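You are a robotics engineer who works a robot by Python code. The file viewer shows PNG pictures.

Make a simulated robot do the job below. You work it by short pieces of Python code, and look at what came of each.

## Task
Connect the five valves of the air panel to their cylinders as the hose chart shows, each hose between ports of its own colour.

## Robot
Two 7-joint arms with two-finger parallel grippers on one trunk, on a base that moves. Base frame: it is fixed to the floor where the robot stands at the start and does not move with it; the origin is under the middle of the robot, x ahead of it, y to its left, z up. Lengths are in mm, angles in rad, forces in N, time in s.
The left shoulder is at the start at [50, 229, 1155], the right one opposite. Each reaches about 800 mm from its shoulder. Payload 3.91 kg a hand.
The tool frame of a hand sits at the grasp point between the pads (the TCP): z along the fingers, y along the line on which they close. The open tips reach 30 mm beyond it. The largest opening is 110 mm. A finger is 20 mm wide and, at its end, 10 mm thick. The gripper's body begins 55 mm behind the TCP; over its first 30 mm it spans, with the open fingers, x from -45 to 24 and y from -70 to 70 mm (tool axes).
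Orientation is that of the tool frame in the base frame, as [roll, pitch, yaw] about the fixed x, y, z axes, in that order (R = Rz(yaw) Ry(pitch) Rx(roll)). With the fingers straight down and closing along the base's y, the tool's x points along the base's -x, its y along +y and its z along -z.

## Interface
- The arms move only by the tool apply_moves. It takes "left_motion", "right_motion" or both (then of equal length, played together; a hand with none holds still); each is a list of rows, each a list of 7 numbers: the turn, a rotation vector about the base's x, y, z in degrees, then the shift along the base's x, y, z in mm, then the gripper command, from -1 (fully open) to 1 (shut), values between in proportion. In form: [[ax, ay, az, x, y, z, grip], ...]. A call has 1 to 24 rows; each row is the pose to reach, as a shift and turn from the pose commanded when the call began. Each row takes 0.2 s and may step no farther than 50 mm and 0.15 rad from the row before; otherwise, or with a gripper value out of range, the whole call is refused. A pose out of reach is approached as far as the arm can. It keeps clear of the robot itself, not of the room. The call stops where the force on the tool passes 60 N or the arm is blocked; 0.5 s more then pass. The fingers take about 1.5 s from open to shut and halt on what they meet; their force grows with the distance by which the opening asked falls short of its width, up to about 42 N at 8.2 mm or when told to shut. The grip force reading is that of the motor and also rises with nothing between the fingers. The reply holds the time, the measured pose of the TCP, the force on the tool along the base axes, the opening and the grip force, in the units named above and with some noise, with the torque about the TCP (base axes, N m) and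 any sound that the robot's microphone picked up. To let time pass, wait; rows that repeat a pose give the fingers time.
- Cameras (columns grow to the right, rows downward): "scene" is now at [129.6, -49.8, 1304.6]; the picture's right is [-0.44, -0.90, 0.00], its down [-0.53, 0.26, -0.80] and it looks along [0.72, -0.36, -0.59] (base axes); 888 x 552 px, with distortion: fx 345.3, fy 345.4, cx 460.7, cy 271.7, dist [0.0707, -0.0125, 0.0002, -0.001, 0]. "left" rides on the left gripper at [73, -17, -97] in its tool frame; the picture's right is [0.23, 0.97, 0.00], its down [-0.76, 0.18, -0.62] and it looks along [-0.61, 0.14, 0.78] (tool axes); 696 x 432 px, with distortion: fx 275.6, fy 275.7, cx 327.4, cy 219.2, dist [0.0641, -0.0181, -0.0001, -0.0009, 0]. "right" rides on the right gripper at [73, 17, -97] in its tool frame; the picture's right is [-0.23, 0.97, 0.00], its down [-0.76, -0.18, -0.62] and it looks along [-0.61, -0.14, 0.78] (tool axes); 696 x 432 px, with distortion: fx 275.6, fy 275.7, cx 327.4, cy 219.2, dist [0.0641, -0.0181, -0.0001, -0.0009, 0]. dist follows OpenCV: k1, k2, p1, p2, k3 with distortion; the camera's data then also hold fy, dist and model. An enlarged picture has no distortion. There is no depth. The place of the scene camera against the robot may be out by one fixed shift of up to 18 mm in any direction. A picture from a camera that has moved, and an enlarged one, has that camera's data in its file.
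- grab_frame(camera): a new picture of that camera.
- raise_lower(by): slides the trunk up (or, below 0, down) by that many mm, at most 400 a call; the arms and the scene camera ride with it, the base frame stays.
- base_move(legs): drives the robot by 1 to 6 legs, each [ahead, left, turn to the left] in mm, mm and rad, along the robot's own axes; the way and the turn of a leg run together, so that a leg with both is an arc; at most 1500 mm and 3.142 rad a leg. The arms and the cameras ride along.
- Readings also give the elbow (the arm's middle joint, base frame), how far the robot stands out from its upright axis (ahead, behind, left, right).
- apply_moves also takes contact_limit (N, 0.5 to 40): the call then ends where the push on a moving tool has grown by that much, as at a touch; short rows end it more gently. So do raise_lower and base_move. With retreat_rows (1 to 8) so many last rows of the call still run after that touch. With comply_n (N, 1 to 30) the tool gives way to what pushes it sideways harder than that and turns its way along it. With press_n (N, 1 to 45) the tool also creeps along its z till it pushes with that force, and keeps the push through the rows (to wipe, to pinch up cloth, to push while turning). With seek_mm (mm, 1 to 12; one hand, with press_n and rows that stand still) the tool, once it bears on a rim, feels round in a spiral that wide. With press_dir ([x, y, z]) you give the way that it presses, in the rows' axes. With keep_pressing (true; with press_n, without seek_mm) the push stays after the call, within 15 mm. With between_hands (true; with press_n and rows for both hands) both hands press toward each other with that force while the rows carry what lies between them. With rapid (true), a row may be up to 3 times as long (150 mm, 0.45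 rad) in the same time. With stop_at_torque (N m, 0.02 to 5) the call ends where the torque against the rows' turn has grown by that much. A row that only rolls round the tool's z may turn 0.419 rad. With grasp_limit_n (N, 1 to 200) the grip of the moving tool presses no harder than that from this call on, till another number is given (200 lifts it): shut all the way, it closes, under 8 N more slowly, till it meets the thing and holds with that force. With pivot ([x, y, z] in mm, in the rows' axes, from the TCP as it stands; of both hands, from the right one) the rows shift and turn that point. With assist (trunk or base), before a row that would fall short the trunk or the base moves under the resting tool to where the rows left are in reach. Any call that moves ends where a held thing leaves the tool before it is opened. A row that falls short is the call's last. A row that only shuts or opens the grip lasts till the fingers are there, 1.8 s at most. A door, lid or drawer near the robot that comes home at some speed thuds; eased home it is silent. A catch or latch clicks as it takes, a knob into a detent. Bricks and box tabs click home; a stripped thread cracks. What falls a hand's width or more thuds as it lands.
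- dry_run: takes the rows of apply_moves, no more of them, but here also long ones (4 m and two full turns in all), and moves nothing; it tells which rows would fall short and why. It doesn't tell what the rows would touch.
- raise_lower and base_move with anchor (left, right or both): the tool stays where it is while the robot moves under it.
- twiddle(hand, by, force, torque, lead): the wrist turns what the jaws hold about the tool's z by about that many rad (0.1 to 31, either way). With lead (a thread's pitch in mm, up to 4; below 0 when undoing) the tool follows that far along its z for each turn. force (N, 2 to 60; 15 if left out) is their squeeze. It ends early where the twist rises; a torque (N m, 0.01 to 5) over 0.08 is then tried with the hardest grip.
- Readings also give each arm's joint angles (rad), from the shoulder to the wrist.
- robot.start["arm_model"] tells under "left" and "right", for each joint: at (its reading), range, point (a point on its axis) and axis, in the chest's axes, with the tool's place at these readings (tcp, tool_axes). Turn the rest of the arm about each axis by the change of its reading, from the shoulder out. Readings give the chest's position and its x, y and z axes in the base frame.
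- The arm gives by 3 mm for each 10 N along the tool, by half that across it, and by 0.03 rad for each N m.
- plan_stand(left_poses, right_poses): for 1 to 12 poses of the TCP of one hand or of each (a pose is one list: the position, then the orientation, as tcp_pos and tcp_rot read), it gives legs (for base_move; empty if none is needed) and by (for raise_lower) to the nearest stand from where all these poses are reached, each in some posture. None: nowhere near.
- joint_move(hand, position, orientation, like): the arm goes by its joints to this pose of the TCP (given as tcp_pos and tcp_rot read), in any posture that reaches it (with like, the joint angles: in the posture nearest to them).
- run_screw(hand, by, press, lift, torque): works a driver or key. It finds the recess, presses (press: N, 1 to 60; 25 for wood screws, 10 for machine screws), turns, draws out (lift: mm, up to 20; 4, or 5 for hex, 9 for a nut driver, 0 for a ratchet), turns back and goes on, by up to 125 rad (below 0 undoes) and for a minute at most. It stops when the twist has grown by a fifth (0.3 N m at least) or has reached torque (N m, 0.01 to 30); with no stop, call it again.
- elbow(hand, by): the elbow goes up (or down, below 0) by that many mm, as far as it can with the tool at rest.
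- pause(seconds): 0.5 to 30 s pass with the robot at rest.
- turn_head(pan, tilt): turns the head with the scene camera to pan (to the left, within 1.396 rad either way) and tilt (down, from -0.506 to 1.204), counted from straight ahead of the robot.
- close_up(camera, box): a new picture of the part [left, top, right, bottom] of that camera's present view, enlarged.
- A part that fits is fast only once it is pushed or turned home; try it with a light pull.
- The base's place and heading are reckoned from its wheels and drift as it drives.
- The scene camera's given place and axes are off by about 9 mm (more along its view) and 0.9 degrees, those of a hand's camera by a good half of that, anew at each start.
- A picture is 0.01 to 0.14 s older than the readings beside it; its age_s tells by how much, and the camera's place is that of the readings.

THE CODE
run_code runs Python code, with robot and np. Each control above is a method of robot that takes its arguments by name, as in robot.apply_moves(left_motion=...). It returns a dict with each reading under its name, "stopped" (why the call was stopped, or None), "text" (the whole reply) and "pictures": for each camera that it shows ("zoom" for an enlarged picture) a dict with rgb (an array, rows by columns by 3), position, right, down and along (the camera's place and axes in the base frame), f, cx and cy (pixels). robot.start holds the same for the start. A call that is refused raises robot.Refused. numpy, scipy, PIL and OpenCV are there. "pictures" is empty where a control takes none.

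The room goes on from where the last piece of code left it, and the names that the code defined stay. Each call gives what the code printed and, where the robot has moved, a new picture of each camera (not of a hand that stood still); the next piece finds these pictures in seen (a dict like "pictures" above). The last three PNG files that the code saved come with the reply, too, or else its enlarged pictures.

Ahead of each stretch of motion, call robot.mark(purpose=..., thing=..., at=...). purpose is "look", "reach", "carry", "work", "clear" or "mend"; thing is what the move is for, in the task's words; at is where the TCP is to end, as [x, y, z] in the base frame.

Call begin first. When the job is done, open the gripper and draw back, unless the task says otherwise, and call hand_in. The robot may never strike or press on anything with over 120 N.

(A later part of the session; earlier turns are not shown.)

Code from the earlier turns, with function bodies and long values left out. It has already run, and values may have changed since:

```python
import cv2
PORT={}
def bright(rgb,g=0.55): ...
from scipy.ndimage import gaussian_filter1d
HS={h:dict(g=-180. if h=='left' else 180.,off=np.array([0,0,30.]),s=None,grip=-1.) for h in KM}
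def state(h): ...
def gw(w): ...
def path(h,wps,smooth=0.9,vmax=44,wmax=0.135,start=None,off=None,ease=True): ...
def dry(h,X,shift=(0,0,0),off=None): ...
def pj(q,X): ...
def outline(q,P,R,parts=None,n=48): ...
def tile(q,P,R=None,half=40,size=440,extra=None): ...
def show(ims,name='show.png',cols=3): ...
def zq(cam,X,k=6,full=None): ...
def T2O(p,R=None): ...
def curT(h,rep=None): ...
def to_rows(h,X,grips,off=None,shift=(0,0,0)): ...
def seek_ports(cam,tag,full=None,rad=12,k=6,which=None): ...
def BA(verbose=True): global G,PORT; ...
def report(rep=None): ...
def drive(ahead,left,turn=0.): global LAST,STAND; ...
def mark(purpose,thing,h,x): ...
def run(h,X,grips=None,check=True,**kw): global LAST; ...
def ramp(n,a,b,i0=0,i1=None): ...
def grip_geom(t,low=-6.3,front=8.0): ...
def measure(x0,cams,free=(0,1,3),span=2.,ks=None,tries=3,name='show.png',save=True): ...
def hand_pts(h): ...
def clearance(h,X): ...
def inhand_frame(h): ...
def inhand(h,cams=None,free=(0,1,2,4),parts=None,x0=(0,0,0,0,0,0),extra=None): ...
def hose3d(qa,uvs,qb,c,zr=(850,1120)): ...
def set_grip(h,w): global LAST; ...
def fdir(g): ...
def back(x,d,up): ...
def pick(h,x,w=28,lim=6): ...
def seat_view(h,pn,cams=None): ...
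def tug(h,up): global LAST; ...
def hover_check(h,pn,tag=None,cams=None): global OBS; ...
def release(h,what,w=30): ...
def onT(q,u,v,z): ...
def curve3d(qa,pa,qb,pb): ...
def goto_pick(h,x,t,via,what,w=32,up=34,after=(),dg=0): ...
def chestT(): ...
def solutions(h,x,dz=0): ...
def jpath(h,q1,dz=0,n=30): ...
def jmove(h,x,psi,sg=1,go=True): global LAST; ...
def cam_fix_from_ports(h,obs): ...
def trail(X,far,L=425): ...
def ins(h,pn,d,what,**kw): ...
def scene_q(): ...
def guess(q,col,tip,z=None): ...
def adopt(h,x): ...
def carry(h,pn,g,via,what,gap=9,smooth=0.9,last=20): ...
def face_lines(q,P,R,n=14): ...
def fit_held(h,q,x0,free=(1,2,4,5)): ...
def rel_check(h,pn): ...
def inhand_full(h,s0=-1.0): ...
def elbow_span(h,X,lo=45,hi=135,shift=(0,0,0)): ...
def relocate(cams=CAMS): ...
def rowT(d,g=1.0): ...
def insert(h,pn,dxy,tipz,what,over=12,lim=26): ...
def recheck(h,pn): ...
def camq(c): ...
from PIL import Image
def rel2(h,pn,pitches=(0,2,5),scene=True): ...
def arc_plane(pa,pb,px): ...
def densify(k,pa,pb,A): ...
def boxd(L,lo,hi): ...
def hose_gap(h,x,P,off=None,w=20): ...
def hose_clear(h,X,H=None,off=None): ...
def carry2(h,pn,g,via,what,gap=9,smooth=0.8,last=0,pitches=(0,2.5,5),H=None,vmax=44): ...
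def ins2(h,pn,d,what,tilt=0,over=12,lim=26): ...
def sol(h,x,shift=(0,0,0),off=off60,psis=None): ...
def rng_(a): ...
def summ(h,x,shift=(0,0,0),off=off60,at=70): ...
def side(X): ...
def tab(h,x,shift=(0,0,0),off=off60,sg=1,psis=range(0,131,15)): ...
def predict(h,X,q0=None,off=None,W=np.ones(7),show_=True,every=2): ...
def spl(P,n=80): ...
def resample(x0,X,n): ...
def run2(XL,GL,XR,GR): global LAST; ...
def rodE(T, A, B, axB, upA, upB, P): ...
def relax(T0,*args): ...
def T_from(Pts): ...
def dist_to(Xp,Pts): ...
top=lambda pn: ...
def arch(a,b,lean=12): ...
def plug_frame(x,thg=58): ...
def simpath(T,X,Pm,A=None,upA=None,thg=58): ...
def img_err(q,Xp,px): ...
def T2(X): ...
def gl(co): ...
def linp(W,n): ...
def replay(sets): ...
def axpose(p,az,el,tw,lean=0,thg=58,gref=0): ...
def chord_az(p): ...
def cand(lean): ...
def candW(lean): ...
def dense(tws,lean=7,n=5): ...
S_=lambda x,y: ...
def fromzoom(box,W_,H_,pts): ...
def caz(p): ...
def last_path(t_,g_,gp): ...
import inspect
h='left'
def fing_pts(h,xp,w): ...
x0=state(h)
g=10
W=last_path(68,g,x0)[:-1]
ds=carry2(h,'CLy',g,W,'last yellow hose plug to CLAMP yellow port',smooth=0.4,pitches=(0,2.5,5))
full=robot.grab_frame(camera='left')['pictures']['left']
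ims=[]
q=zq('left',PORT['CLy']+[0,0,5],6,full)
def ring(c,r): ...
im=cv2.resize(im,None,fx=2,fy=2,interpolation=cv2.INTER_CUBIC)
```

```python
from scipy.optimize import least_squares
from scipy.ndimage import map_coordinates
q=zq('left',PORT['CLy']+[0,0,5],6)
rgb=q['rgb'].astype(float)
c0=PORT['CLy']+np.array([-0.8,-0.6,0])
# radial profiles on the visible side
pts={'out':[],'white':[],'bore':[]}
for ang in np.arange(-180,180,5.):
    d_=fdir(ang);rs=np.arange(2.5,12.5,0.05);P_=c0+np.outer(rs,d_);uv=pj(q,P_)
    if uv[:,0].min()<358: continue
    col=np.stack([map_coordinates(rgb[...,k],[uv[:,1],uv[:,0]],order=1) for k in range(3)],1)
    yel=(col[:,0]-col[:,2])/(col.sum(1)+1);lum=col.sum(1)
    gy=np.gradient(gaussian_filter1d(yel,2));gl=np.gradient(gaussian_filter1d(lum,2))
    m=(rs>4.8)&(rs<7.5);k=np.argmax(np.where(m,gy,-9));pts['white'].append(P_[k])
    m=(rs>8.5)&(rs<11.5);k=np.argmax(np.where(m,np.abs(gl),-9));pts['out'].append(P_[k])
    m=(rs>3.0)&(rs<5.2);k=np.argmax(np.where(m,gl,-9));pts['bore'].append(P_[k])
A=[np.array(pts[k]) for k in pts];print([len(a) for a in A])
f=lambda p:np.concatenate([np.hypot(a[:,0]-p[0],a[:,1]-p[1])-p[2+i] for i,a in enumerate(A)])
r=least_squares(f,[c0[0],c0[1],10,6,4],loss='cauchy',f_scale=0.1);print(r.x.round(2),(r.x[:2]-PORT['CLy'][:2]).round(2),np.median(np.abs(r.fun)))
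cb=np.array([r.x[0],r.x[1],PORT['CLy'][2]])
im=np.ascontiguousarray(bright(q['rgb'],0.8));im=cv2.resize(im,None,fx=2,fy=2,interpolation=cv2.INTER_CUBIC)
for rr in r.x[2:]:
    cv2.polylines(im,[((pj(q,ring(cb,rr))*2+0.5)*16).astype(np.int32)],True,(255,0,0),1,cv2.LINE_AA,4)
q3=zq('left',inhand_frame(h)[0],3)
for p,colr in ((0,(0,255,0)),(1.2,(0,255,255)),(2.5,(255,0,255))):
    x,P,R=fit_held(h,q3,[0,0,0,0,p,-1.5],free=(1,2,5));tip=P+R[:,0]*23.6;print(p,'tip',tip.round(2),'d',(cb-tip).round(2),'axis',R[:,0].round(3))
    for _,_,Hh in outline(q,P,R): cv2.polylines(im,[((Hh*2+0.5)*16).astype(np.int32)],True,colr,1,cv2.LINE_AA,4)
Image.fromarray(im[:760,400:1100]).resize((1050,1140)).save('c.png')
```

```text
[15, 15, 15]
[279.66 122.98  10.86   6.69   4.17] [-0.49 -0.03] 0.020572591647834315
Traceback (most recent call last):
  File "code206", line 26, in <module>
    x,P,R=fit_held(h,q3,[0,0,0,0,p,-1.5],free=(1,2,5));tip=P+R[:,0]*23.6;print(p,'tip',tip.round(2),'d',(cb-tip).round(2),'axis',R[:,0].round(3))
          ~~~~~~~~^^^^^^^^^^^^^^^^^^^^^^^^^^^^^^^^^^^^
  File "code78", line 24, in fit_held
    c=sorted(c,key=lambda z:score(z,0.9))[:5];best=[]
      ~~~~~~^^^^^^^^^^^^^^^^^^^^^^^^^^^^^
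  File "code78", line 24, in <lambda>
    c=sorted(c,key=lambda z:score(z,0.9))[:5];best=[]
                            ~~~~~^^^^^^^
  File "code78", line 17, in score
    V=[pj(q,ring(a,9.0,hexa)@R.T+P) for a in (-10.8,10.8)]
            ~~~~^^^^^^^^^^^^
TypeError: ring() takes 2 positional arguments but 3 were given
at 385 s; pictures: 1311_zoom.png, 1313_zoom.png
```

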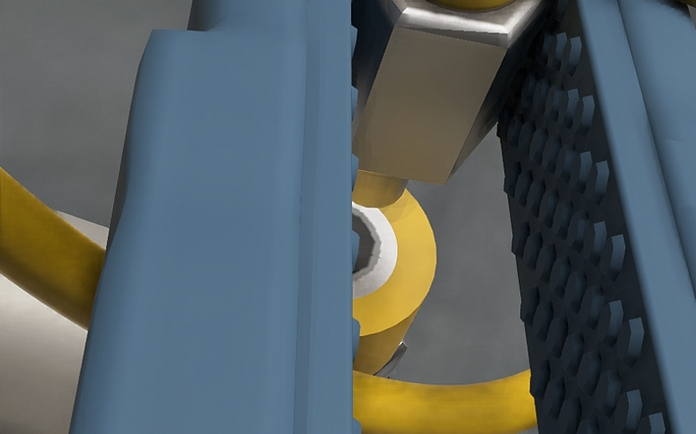

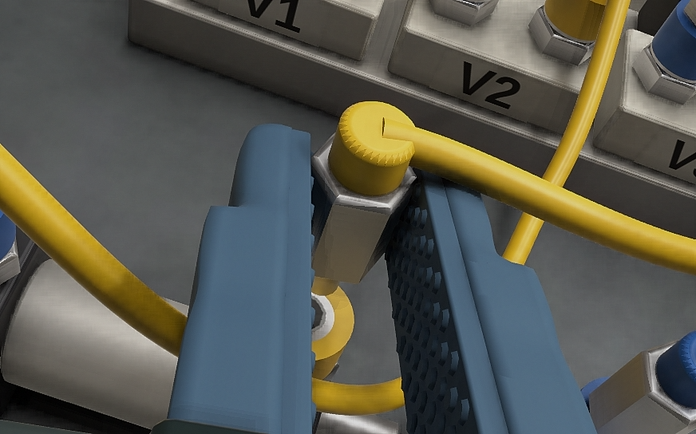

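```python
import linecache,re
hring=ring
found=[]
for k,v in list(linecache.cache.items()):
    if isinstance(k,str) and k.startswith('code') and len(v)>2:
        for i,l in enumerate(v[2]):
            if re.search(r'def ring\(|ring\s*=\s*lambda',l): found.append((k,i,''.join(v[2][i:i+4])))
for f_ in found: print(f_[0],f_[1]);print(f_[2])
```

```text
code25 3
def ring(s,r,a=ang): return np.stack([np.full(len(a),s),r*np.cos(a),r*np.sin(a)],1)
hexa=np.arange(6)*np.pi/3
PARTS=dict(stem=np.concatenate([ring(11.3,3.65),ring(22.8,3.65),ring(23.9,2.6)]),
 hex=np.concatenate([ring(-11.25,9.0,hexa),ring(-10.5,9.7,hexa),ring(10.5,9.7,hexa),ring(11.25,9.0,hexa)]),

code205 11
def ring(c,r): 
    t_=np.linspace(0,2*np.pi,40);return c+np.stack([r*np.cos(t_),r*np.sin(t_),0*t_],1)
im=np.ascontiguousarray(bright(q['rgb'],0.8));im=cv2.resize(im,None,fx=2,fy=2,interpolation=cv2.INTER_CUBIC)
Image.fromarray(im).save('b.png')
at 385 s; pictures: none, as the robot has not moved
```

```python
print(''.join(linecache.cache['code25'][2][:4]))
src=linecache.cache['code25'][2]
_ns={'np':np}
for l in src[:3]:
    if l.startswith('ang'): exec(l,_ns)
_ang=_ns['ang'] if 'ang' in _ns else np.arange(24)*np.pi/12
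ang=_ang
def ring(s,r,a=_ang): return np.stack([np.full(len(a),s),r*np.cos(a),r*np.sin(a)],1)
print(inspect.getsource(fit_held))
for p,colr in ((0,(0,255,0)),(1.2,(0,255,255)),(2.5,(255,0,255))):
    x,P,R=fit_held(h,q3,[0,0,0,0,p,-1.5],free=(1,2,5));tip=P+R[:,0]*23.6;print(p,'tip',tip.round(2),'d',(cb-tip).round(2),'axis',R[:,0].round(3))
    for _,_,Hh in outline(q,P,R): cv2.polylines(im,[((Hh*2+0.5)*16).astype(np.int32)],True,colr,1,cv2.LINE_AA,4)
Image.fromarray(im[:760,400:1100]).resize((1050,1140)).save('c.png')
```

```text
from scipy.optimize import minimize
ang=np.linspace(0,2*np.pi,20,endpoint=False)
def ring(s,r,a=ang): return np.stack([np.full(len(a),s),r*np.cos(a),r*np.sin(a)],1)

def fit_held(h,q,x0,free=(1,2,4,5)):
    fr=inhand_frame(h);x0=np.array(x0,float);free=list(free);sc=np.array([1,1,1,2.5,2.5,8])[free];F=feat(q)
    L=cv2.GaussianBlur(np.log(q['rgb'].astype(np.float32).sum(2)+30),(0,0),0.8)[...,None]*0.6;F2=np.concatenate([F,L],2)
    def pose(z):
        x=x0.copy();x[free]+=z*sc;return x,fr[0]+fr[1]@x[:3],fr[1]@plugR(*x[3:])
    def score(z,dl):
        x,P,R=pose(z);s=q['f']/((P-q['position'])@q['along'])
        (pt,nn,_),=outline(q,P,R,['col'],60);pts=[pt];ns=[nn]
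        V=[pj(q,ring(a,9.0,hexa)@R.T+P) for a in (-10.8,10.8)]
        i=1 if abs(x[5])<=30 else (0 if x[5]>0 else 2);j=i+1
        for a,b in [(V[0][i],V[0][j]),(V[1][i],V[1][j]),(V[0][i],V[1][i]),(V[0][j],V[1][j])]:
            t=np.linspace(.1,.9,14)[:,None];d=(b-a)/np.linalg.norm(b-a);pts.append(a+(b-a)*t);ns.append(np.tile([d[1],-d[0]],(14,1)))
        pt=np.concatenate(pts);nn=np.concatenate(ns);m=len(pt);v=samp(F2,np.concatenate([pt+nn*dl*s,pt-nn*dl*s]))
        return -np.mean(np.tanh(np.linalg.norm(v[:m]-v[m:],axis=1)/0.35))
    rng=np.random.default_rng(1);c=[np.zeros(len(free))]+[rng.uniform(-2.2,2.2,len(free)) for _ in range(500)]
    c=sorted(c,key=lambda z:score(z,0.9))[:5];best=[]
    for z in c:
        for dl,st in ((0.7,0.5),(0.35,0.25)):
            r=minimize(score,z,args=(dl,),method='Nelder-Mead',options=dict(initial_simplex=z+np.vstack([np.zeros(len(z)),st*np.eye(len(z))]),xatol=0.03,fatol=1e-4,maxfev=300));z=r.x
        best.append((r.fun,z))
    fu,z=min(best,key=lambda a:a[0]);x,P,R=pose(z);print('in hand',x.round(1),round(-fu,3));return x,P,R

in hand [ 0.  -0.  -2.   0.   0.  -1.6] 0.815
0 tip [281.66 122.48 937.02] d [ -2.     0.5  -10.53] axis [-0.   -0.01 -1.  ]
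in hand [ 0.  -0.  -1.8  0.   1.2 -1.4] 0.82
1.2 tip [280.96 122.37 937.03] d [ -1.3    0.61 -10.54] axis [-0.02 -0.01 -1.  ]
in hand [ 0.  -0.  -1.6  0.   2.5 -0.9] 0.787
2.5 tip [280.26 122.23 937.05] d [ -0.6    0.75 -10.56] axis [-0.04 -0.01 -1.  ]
at 385 s; pictures: c.png
```

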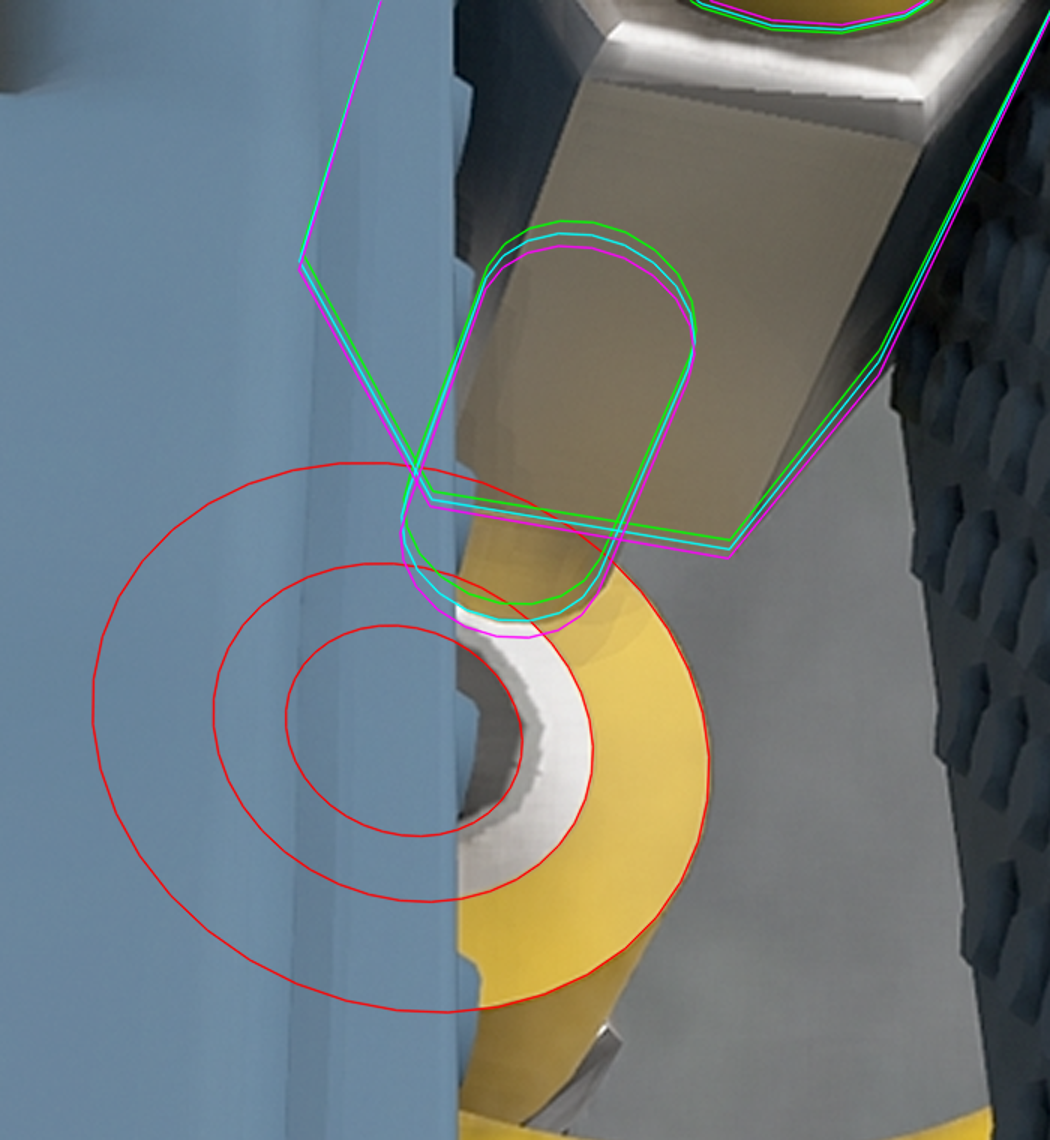

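```python
ok=ins2(h,'CLy',np.array([-1.3,0.55,-10.54]),'last yellow hose plug into CLAMP yellow port',tilt=1.0);print(ok);report()
show(seat_view(h,'CLy',['left']),'c.png')
```

```text
depth 14.7 moved [ -0.5   0.9 -25.2   0.3   3.    0.1] F [ 0.3  1.9 25.2] heard snap stopped None []
tug force [4.82, -0.8, -3.46] [4.8, -0.6, -3.2] rise -0.1 None
True
t 387.9 stopped: None
EXTRA {'left_mean force': [4.82, -0.8, -3.46], 'right_mean force': [-0.32, -0.05, 0.23], "left joints allow a turn about the tool's z of": [5.76, -0.873]}
left x [279.5 122.5 935.3  10.   68.9   0.1] w 16.5 gf 42.4 F [ 4.7  1.3 -3.2] q [ 1.85 -0.02 -2.37  1.97 -2.58  1.58  2.5 ] E [ 119.  286. 1239.]
right x [ 165.9 -301.3 1135.6    7.9    7.9   -0.5] w 24.0 gf 0.1 F [-0.   0.3 -0.1] q [ 2.27  1.31 -1.76  1.88 -1.32  1.85  0.47] E [ -93. -455. 1229.]
chest [-230.6   70.2 1167.6]
at 388 s; pictures: scene, left, c.png
```

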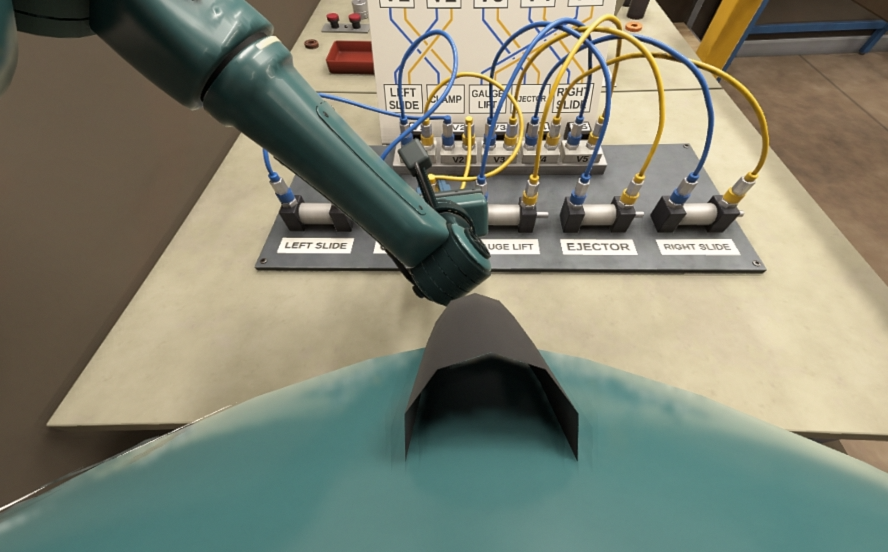

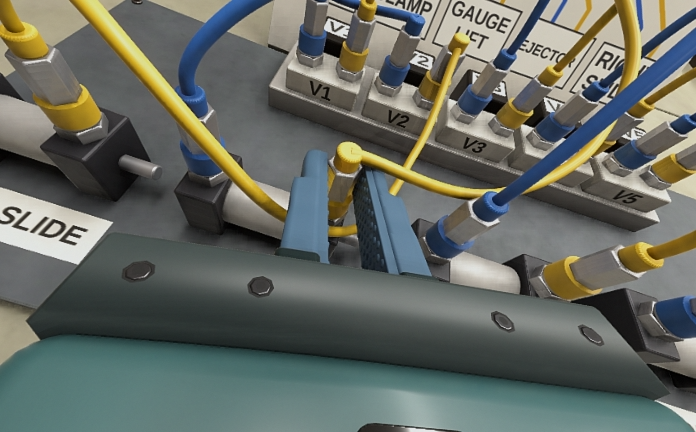

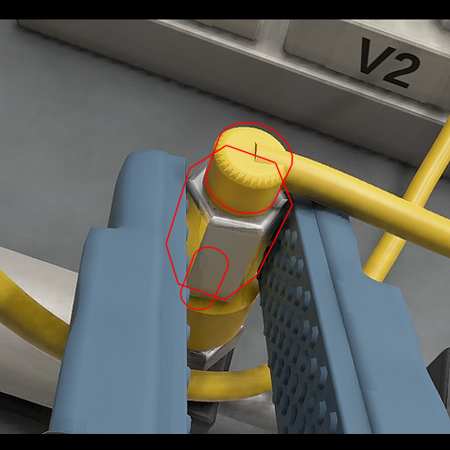

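```python
s0=state(h)
W=[back(s0,36,14),back(s0,75,60)+[0,0,0,0,-6,0],[195,150,1090,16,40,0],[215,215,1175,24,18,0]]
X=path(h,W,smooth=0.7);print(len(X),clearance(h,X),hose_clear(h,X))
o=predict(h,X);print(dry(h,X))
```

```text
10 {'wall': 267.0, 'rail': 568.0, 'table': 85.0, 'chart': 225.0, 'ports': 11.0} {'3b': (147, 'body', 0), '3y': (177, 'fing', 0), '4b': (200, 'fing', 0), '4y': (226, 'fing', 0), '5b': (43, 'fing', 0), '1b': (50, 'fing', 0), '2y': (7, 'fing', 0), '5y': (93, 'body', 0)}
[232 114 968  10  66] [ 1.92 -0.   -2.25  2.13 -2.45  1.68  2.49] [ 112.  288. 1262.] 129.0 0.32
[ 201  126 1035   13   53] [ 2.08  0.2  -1.98  2.24 -2.1   1.61  2.28] [  88.  347. 1311.] 123.00000000000001 0.27
[ 198  155 1093   17   39] [ 2.18  0.41 -1.8   2.15 -1.72  1.56  1.97] [  57.  410. 1330.] 117.0 0.36
[ 209  194 1148   21   25] [ 2.19  0.55 -1.68  1.92 -1.44  1.66  1.68] [  38.  449. 1325.] 108.0 0.35
[ 215  215 1175   24   18] [ 2.19  0.59 -1.64  1.78 -1.32  1.74  1.57] [  34.  458. 1323.] 103.5 0.27
every row is in reach
at 388 s; pictures: scene
```

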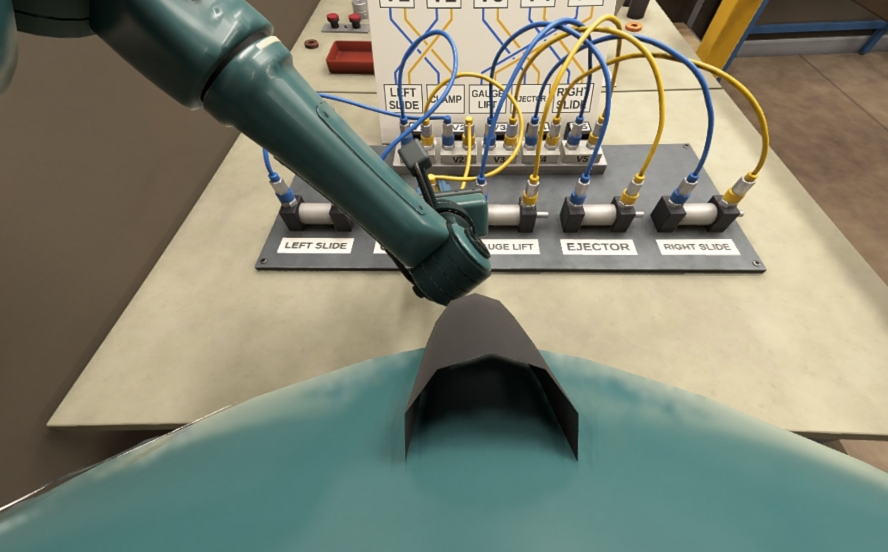

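```python
W=[back(s0,36,14),back(s0,75,60)+[0,0,0,2,-6,0],[200,135,1095,20,40,0],[228,170,1185,28,18,0]]
X=path(h,W,smooth=0.7);o=predict(h,X,show_=False);Ev=max(a[2][1] for a in o);print('Ev',Ev,min(a[4] for a in o),hose_clear(h,X))
if Ev<440 and 'every row' in dry(h,X):
    mark('clear','last yellow hose plug',h,W[-1]);set_grip(h,26)
    ok=run(h,X,ramp(len(X),gw(26),gw(50),3,len(X)-1));print(ok);report()
    qs=camq('scene');Image.fromarray(bright(qs['rgb'],0.8)).resize((1332,828),Image.BICUBIC).save('a.png')
```

```text
Ev 411.0621243369481 0.22526290983879838 {'3b': (147, 'body', 0), '3y': (177, 'fing', 0), '4b': (200, 'fing', 0), '4y': (226, 'fing', 0), '5b': (43, 'fing', 0), '1b': (50, 'fing', 0), '2y': (7, 'fing', 0), '5y': (92, 'body', 0)}
True
t 391.8 stopped: None
EXTRA {"left joints allow a turn about the tool's z of": [4.712, -1.396]}
left x [ 224.8  168.2 1186.3   27.8   17.8   -0.6] w 50.4 gf 0.0 F [ 0.8 -1.1  0.5] q [ 2.17  0.43 -1.61  1.64 -1.32  1.77  1.67] E [  53.  412. 1332.]
right x [ 166.4 -301.2 1134.7    7.9    7.9   -0.5] w 24.0 gf 0.1 F [-0.3 -0.   0.1] q [ 2.27  1.31 -1.76  1.88 -1.32  1.85  0.47] E [ -95. -454. 1229.]
chest [-230.8   69.2 1167.6]
at 392 s; pictures: scene, left, a.png
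```

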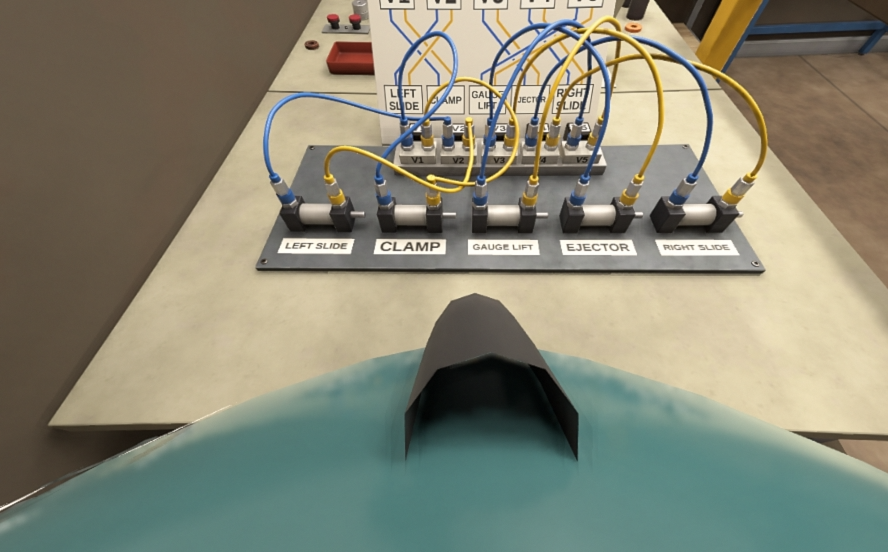

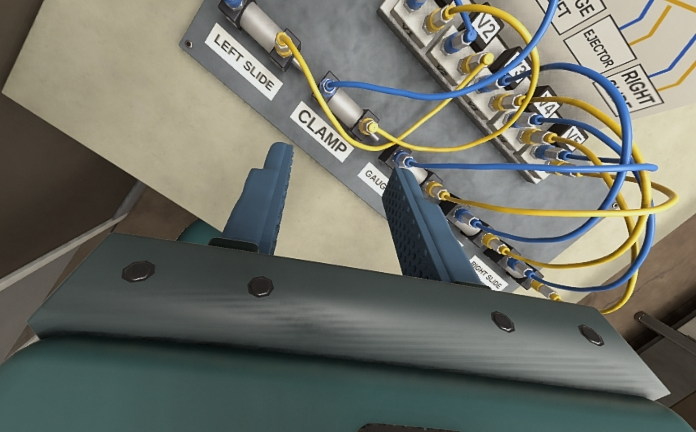

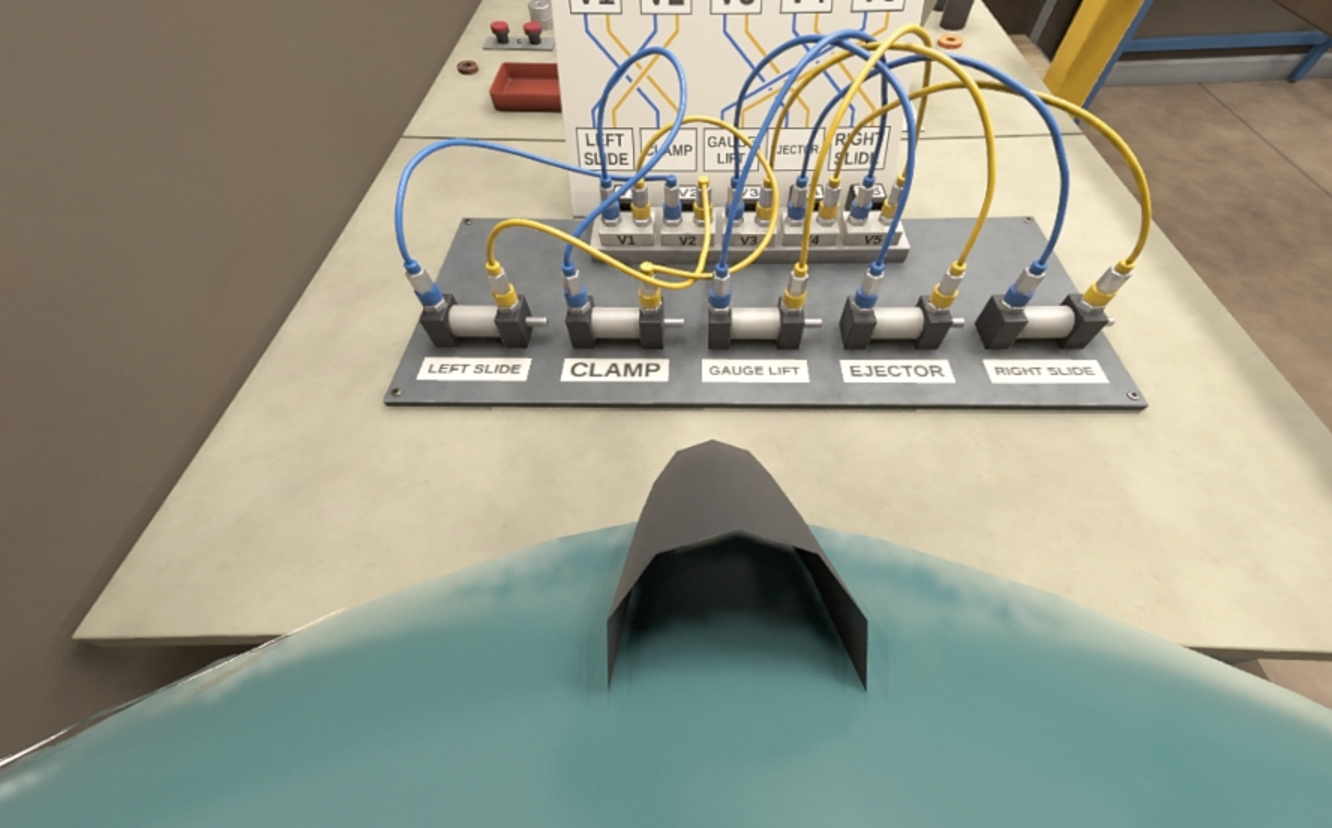

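```python
full=robot.grab_frame(camera='scene')['pictures']['scene']
ims=[]
for pn in ['V1b','V1y','V2b','V2y','V3b','V3y','V4b','V4y','V5b','V5y','LSb','LSy','CLb','CLy','GLb','GLy','EJb','EJy','RSb','RSy']:
    c=PORT[pn]+[0,0,8]
    a=tile(zq('scene',c,6,full),c,None,size=270,half=34);cv2.putText(a,pn,(5,25),0,0.8,(255,0,0),2);ims.append(a)
show(ims,'a.png',cols=5)
z=robot.close_up(camera='scene',box=[365,0,645,174])['pictures']['zoom']['rgb'];Image.fromarray(bright(z,0.85)).resize((1332,828),Image.BICUBIC).save('b.png')
z=robot.close_up(camera='left',box=[330,0,696,330])['pictures']['zoom']['rgb'];Image.fromarray(bright(z,0.85)).resize((z.shape[1]*2,z.shape[0]*2),Image.BICUBIC).save('c.png')
```

```text
at 392 s; pictures: a.png, b.png, c.png
```

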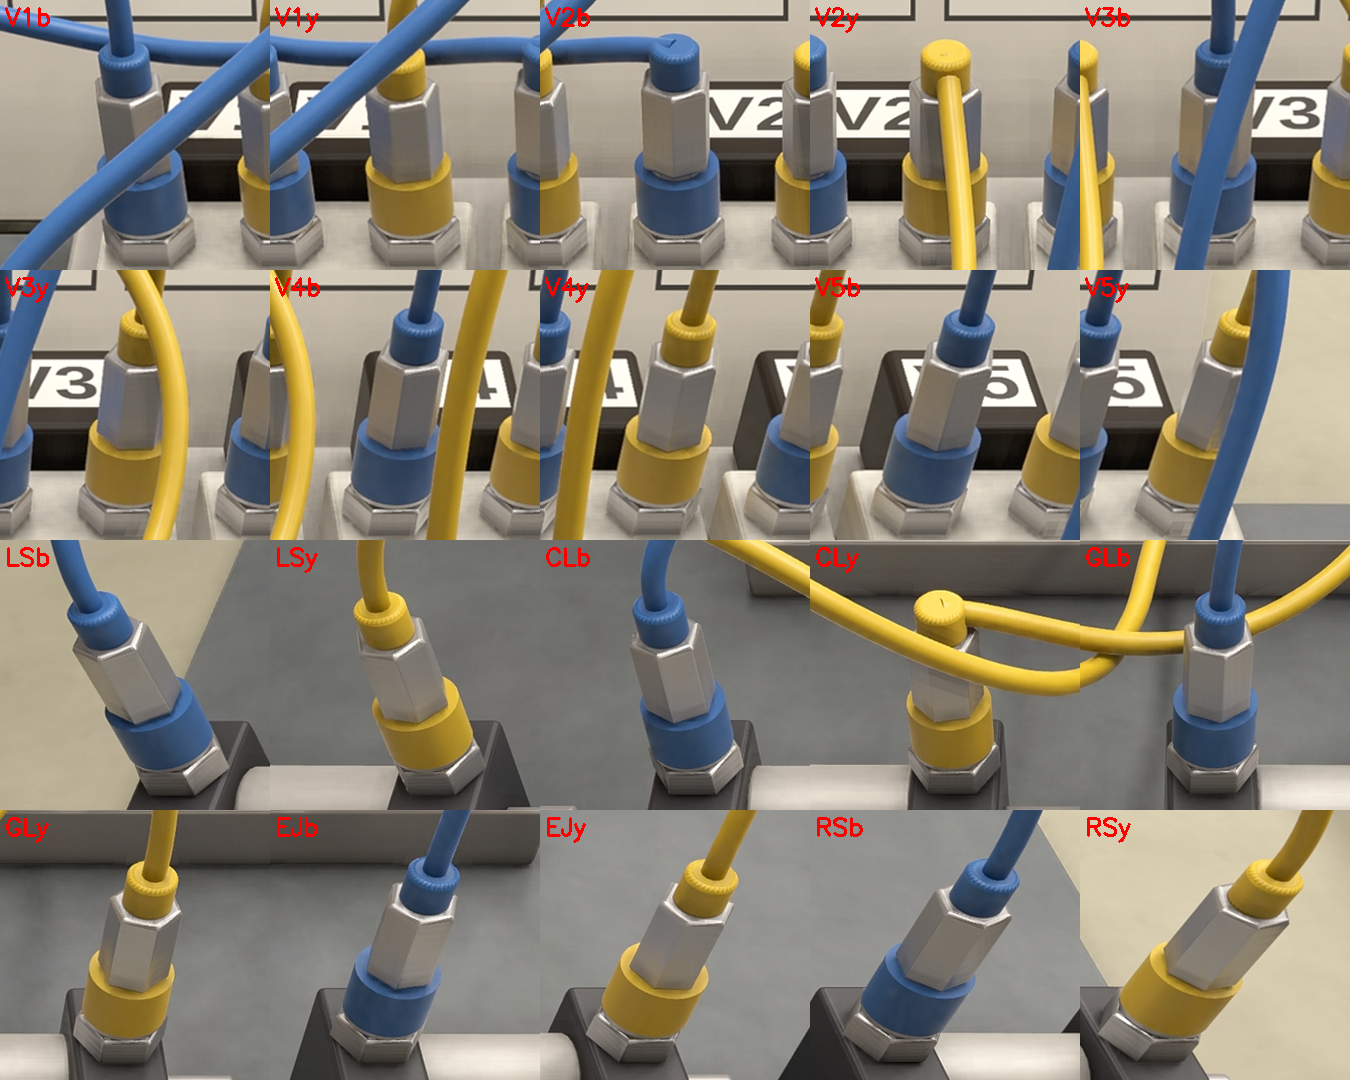

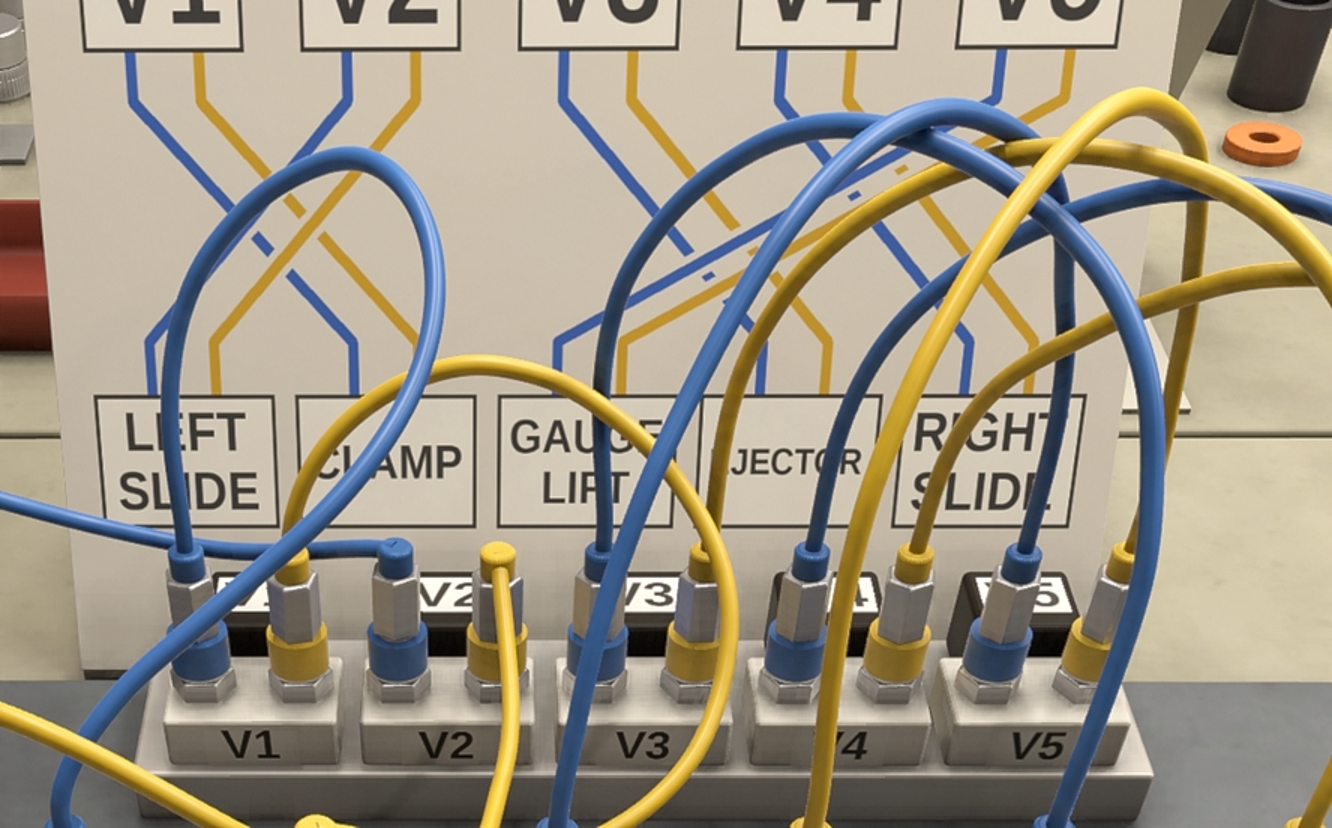

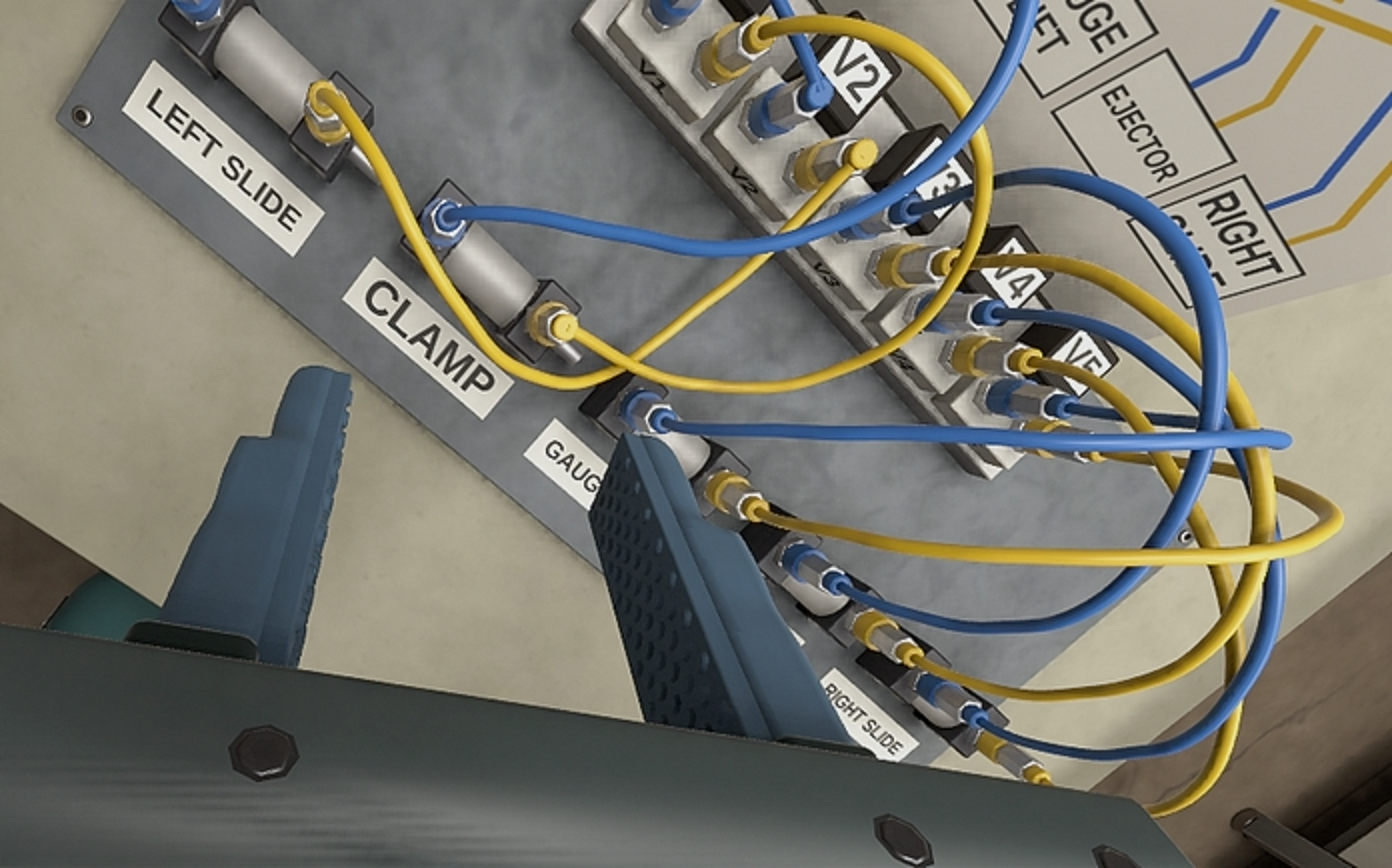

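Request:
hand_in()

```text
Handed in.
```

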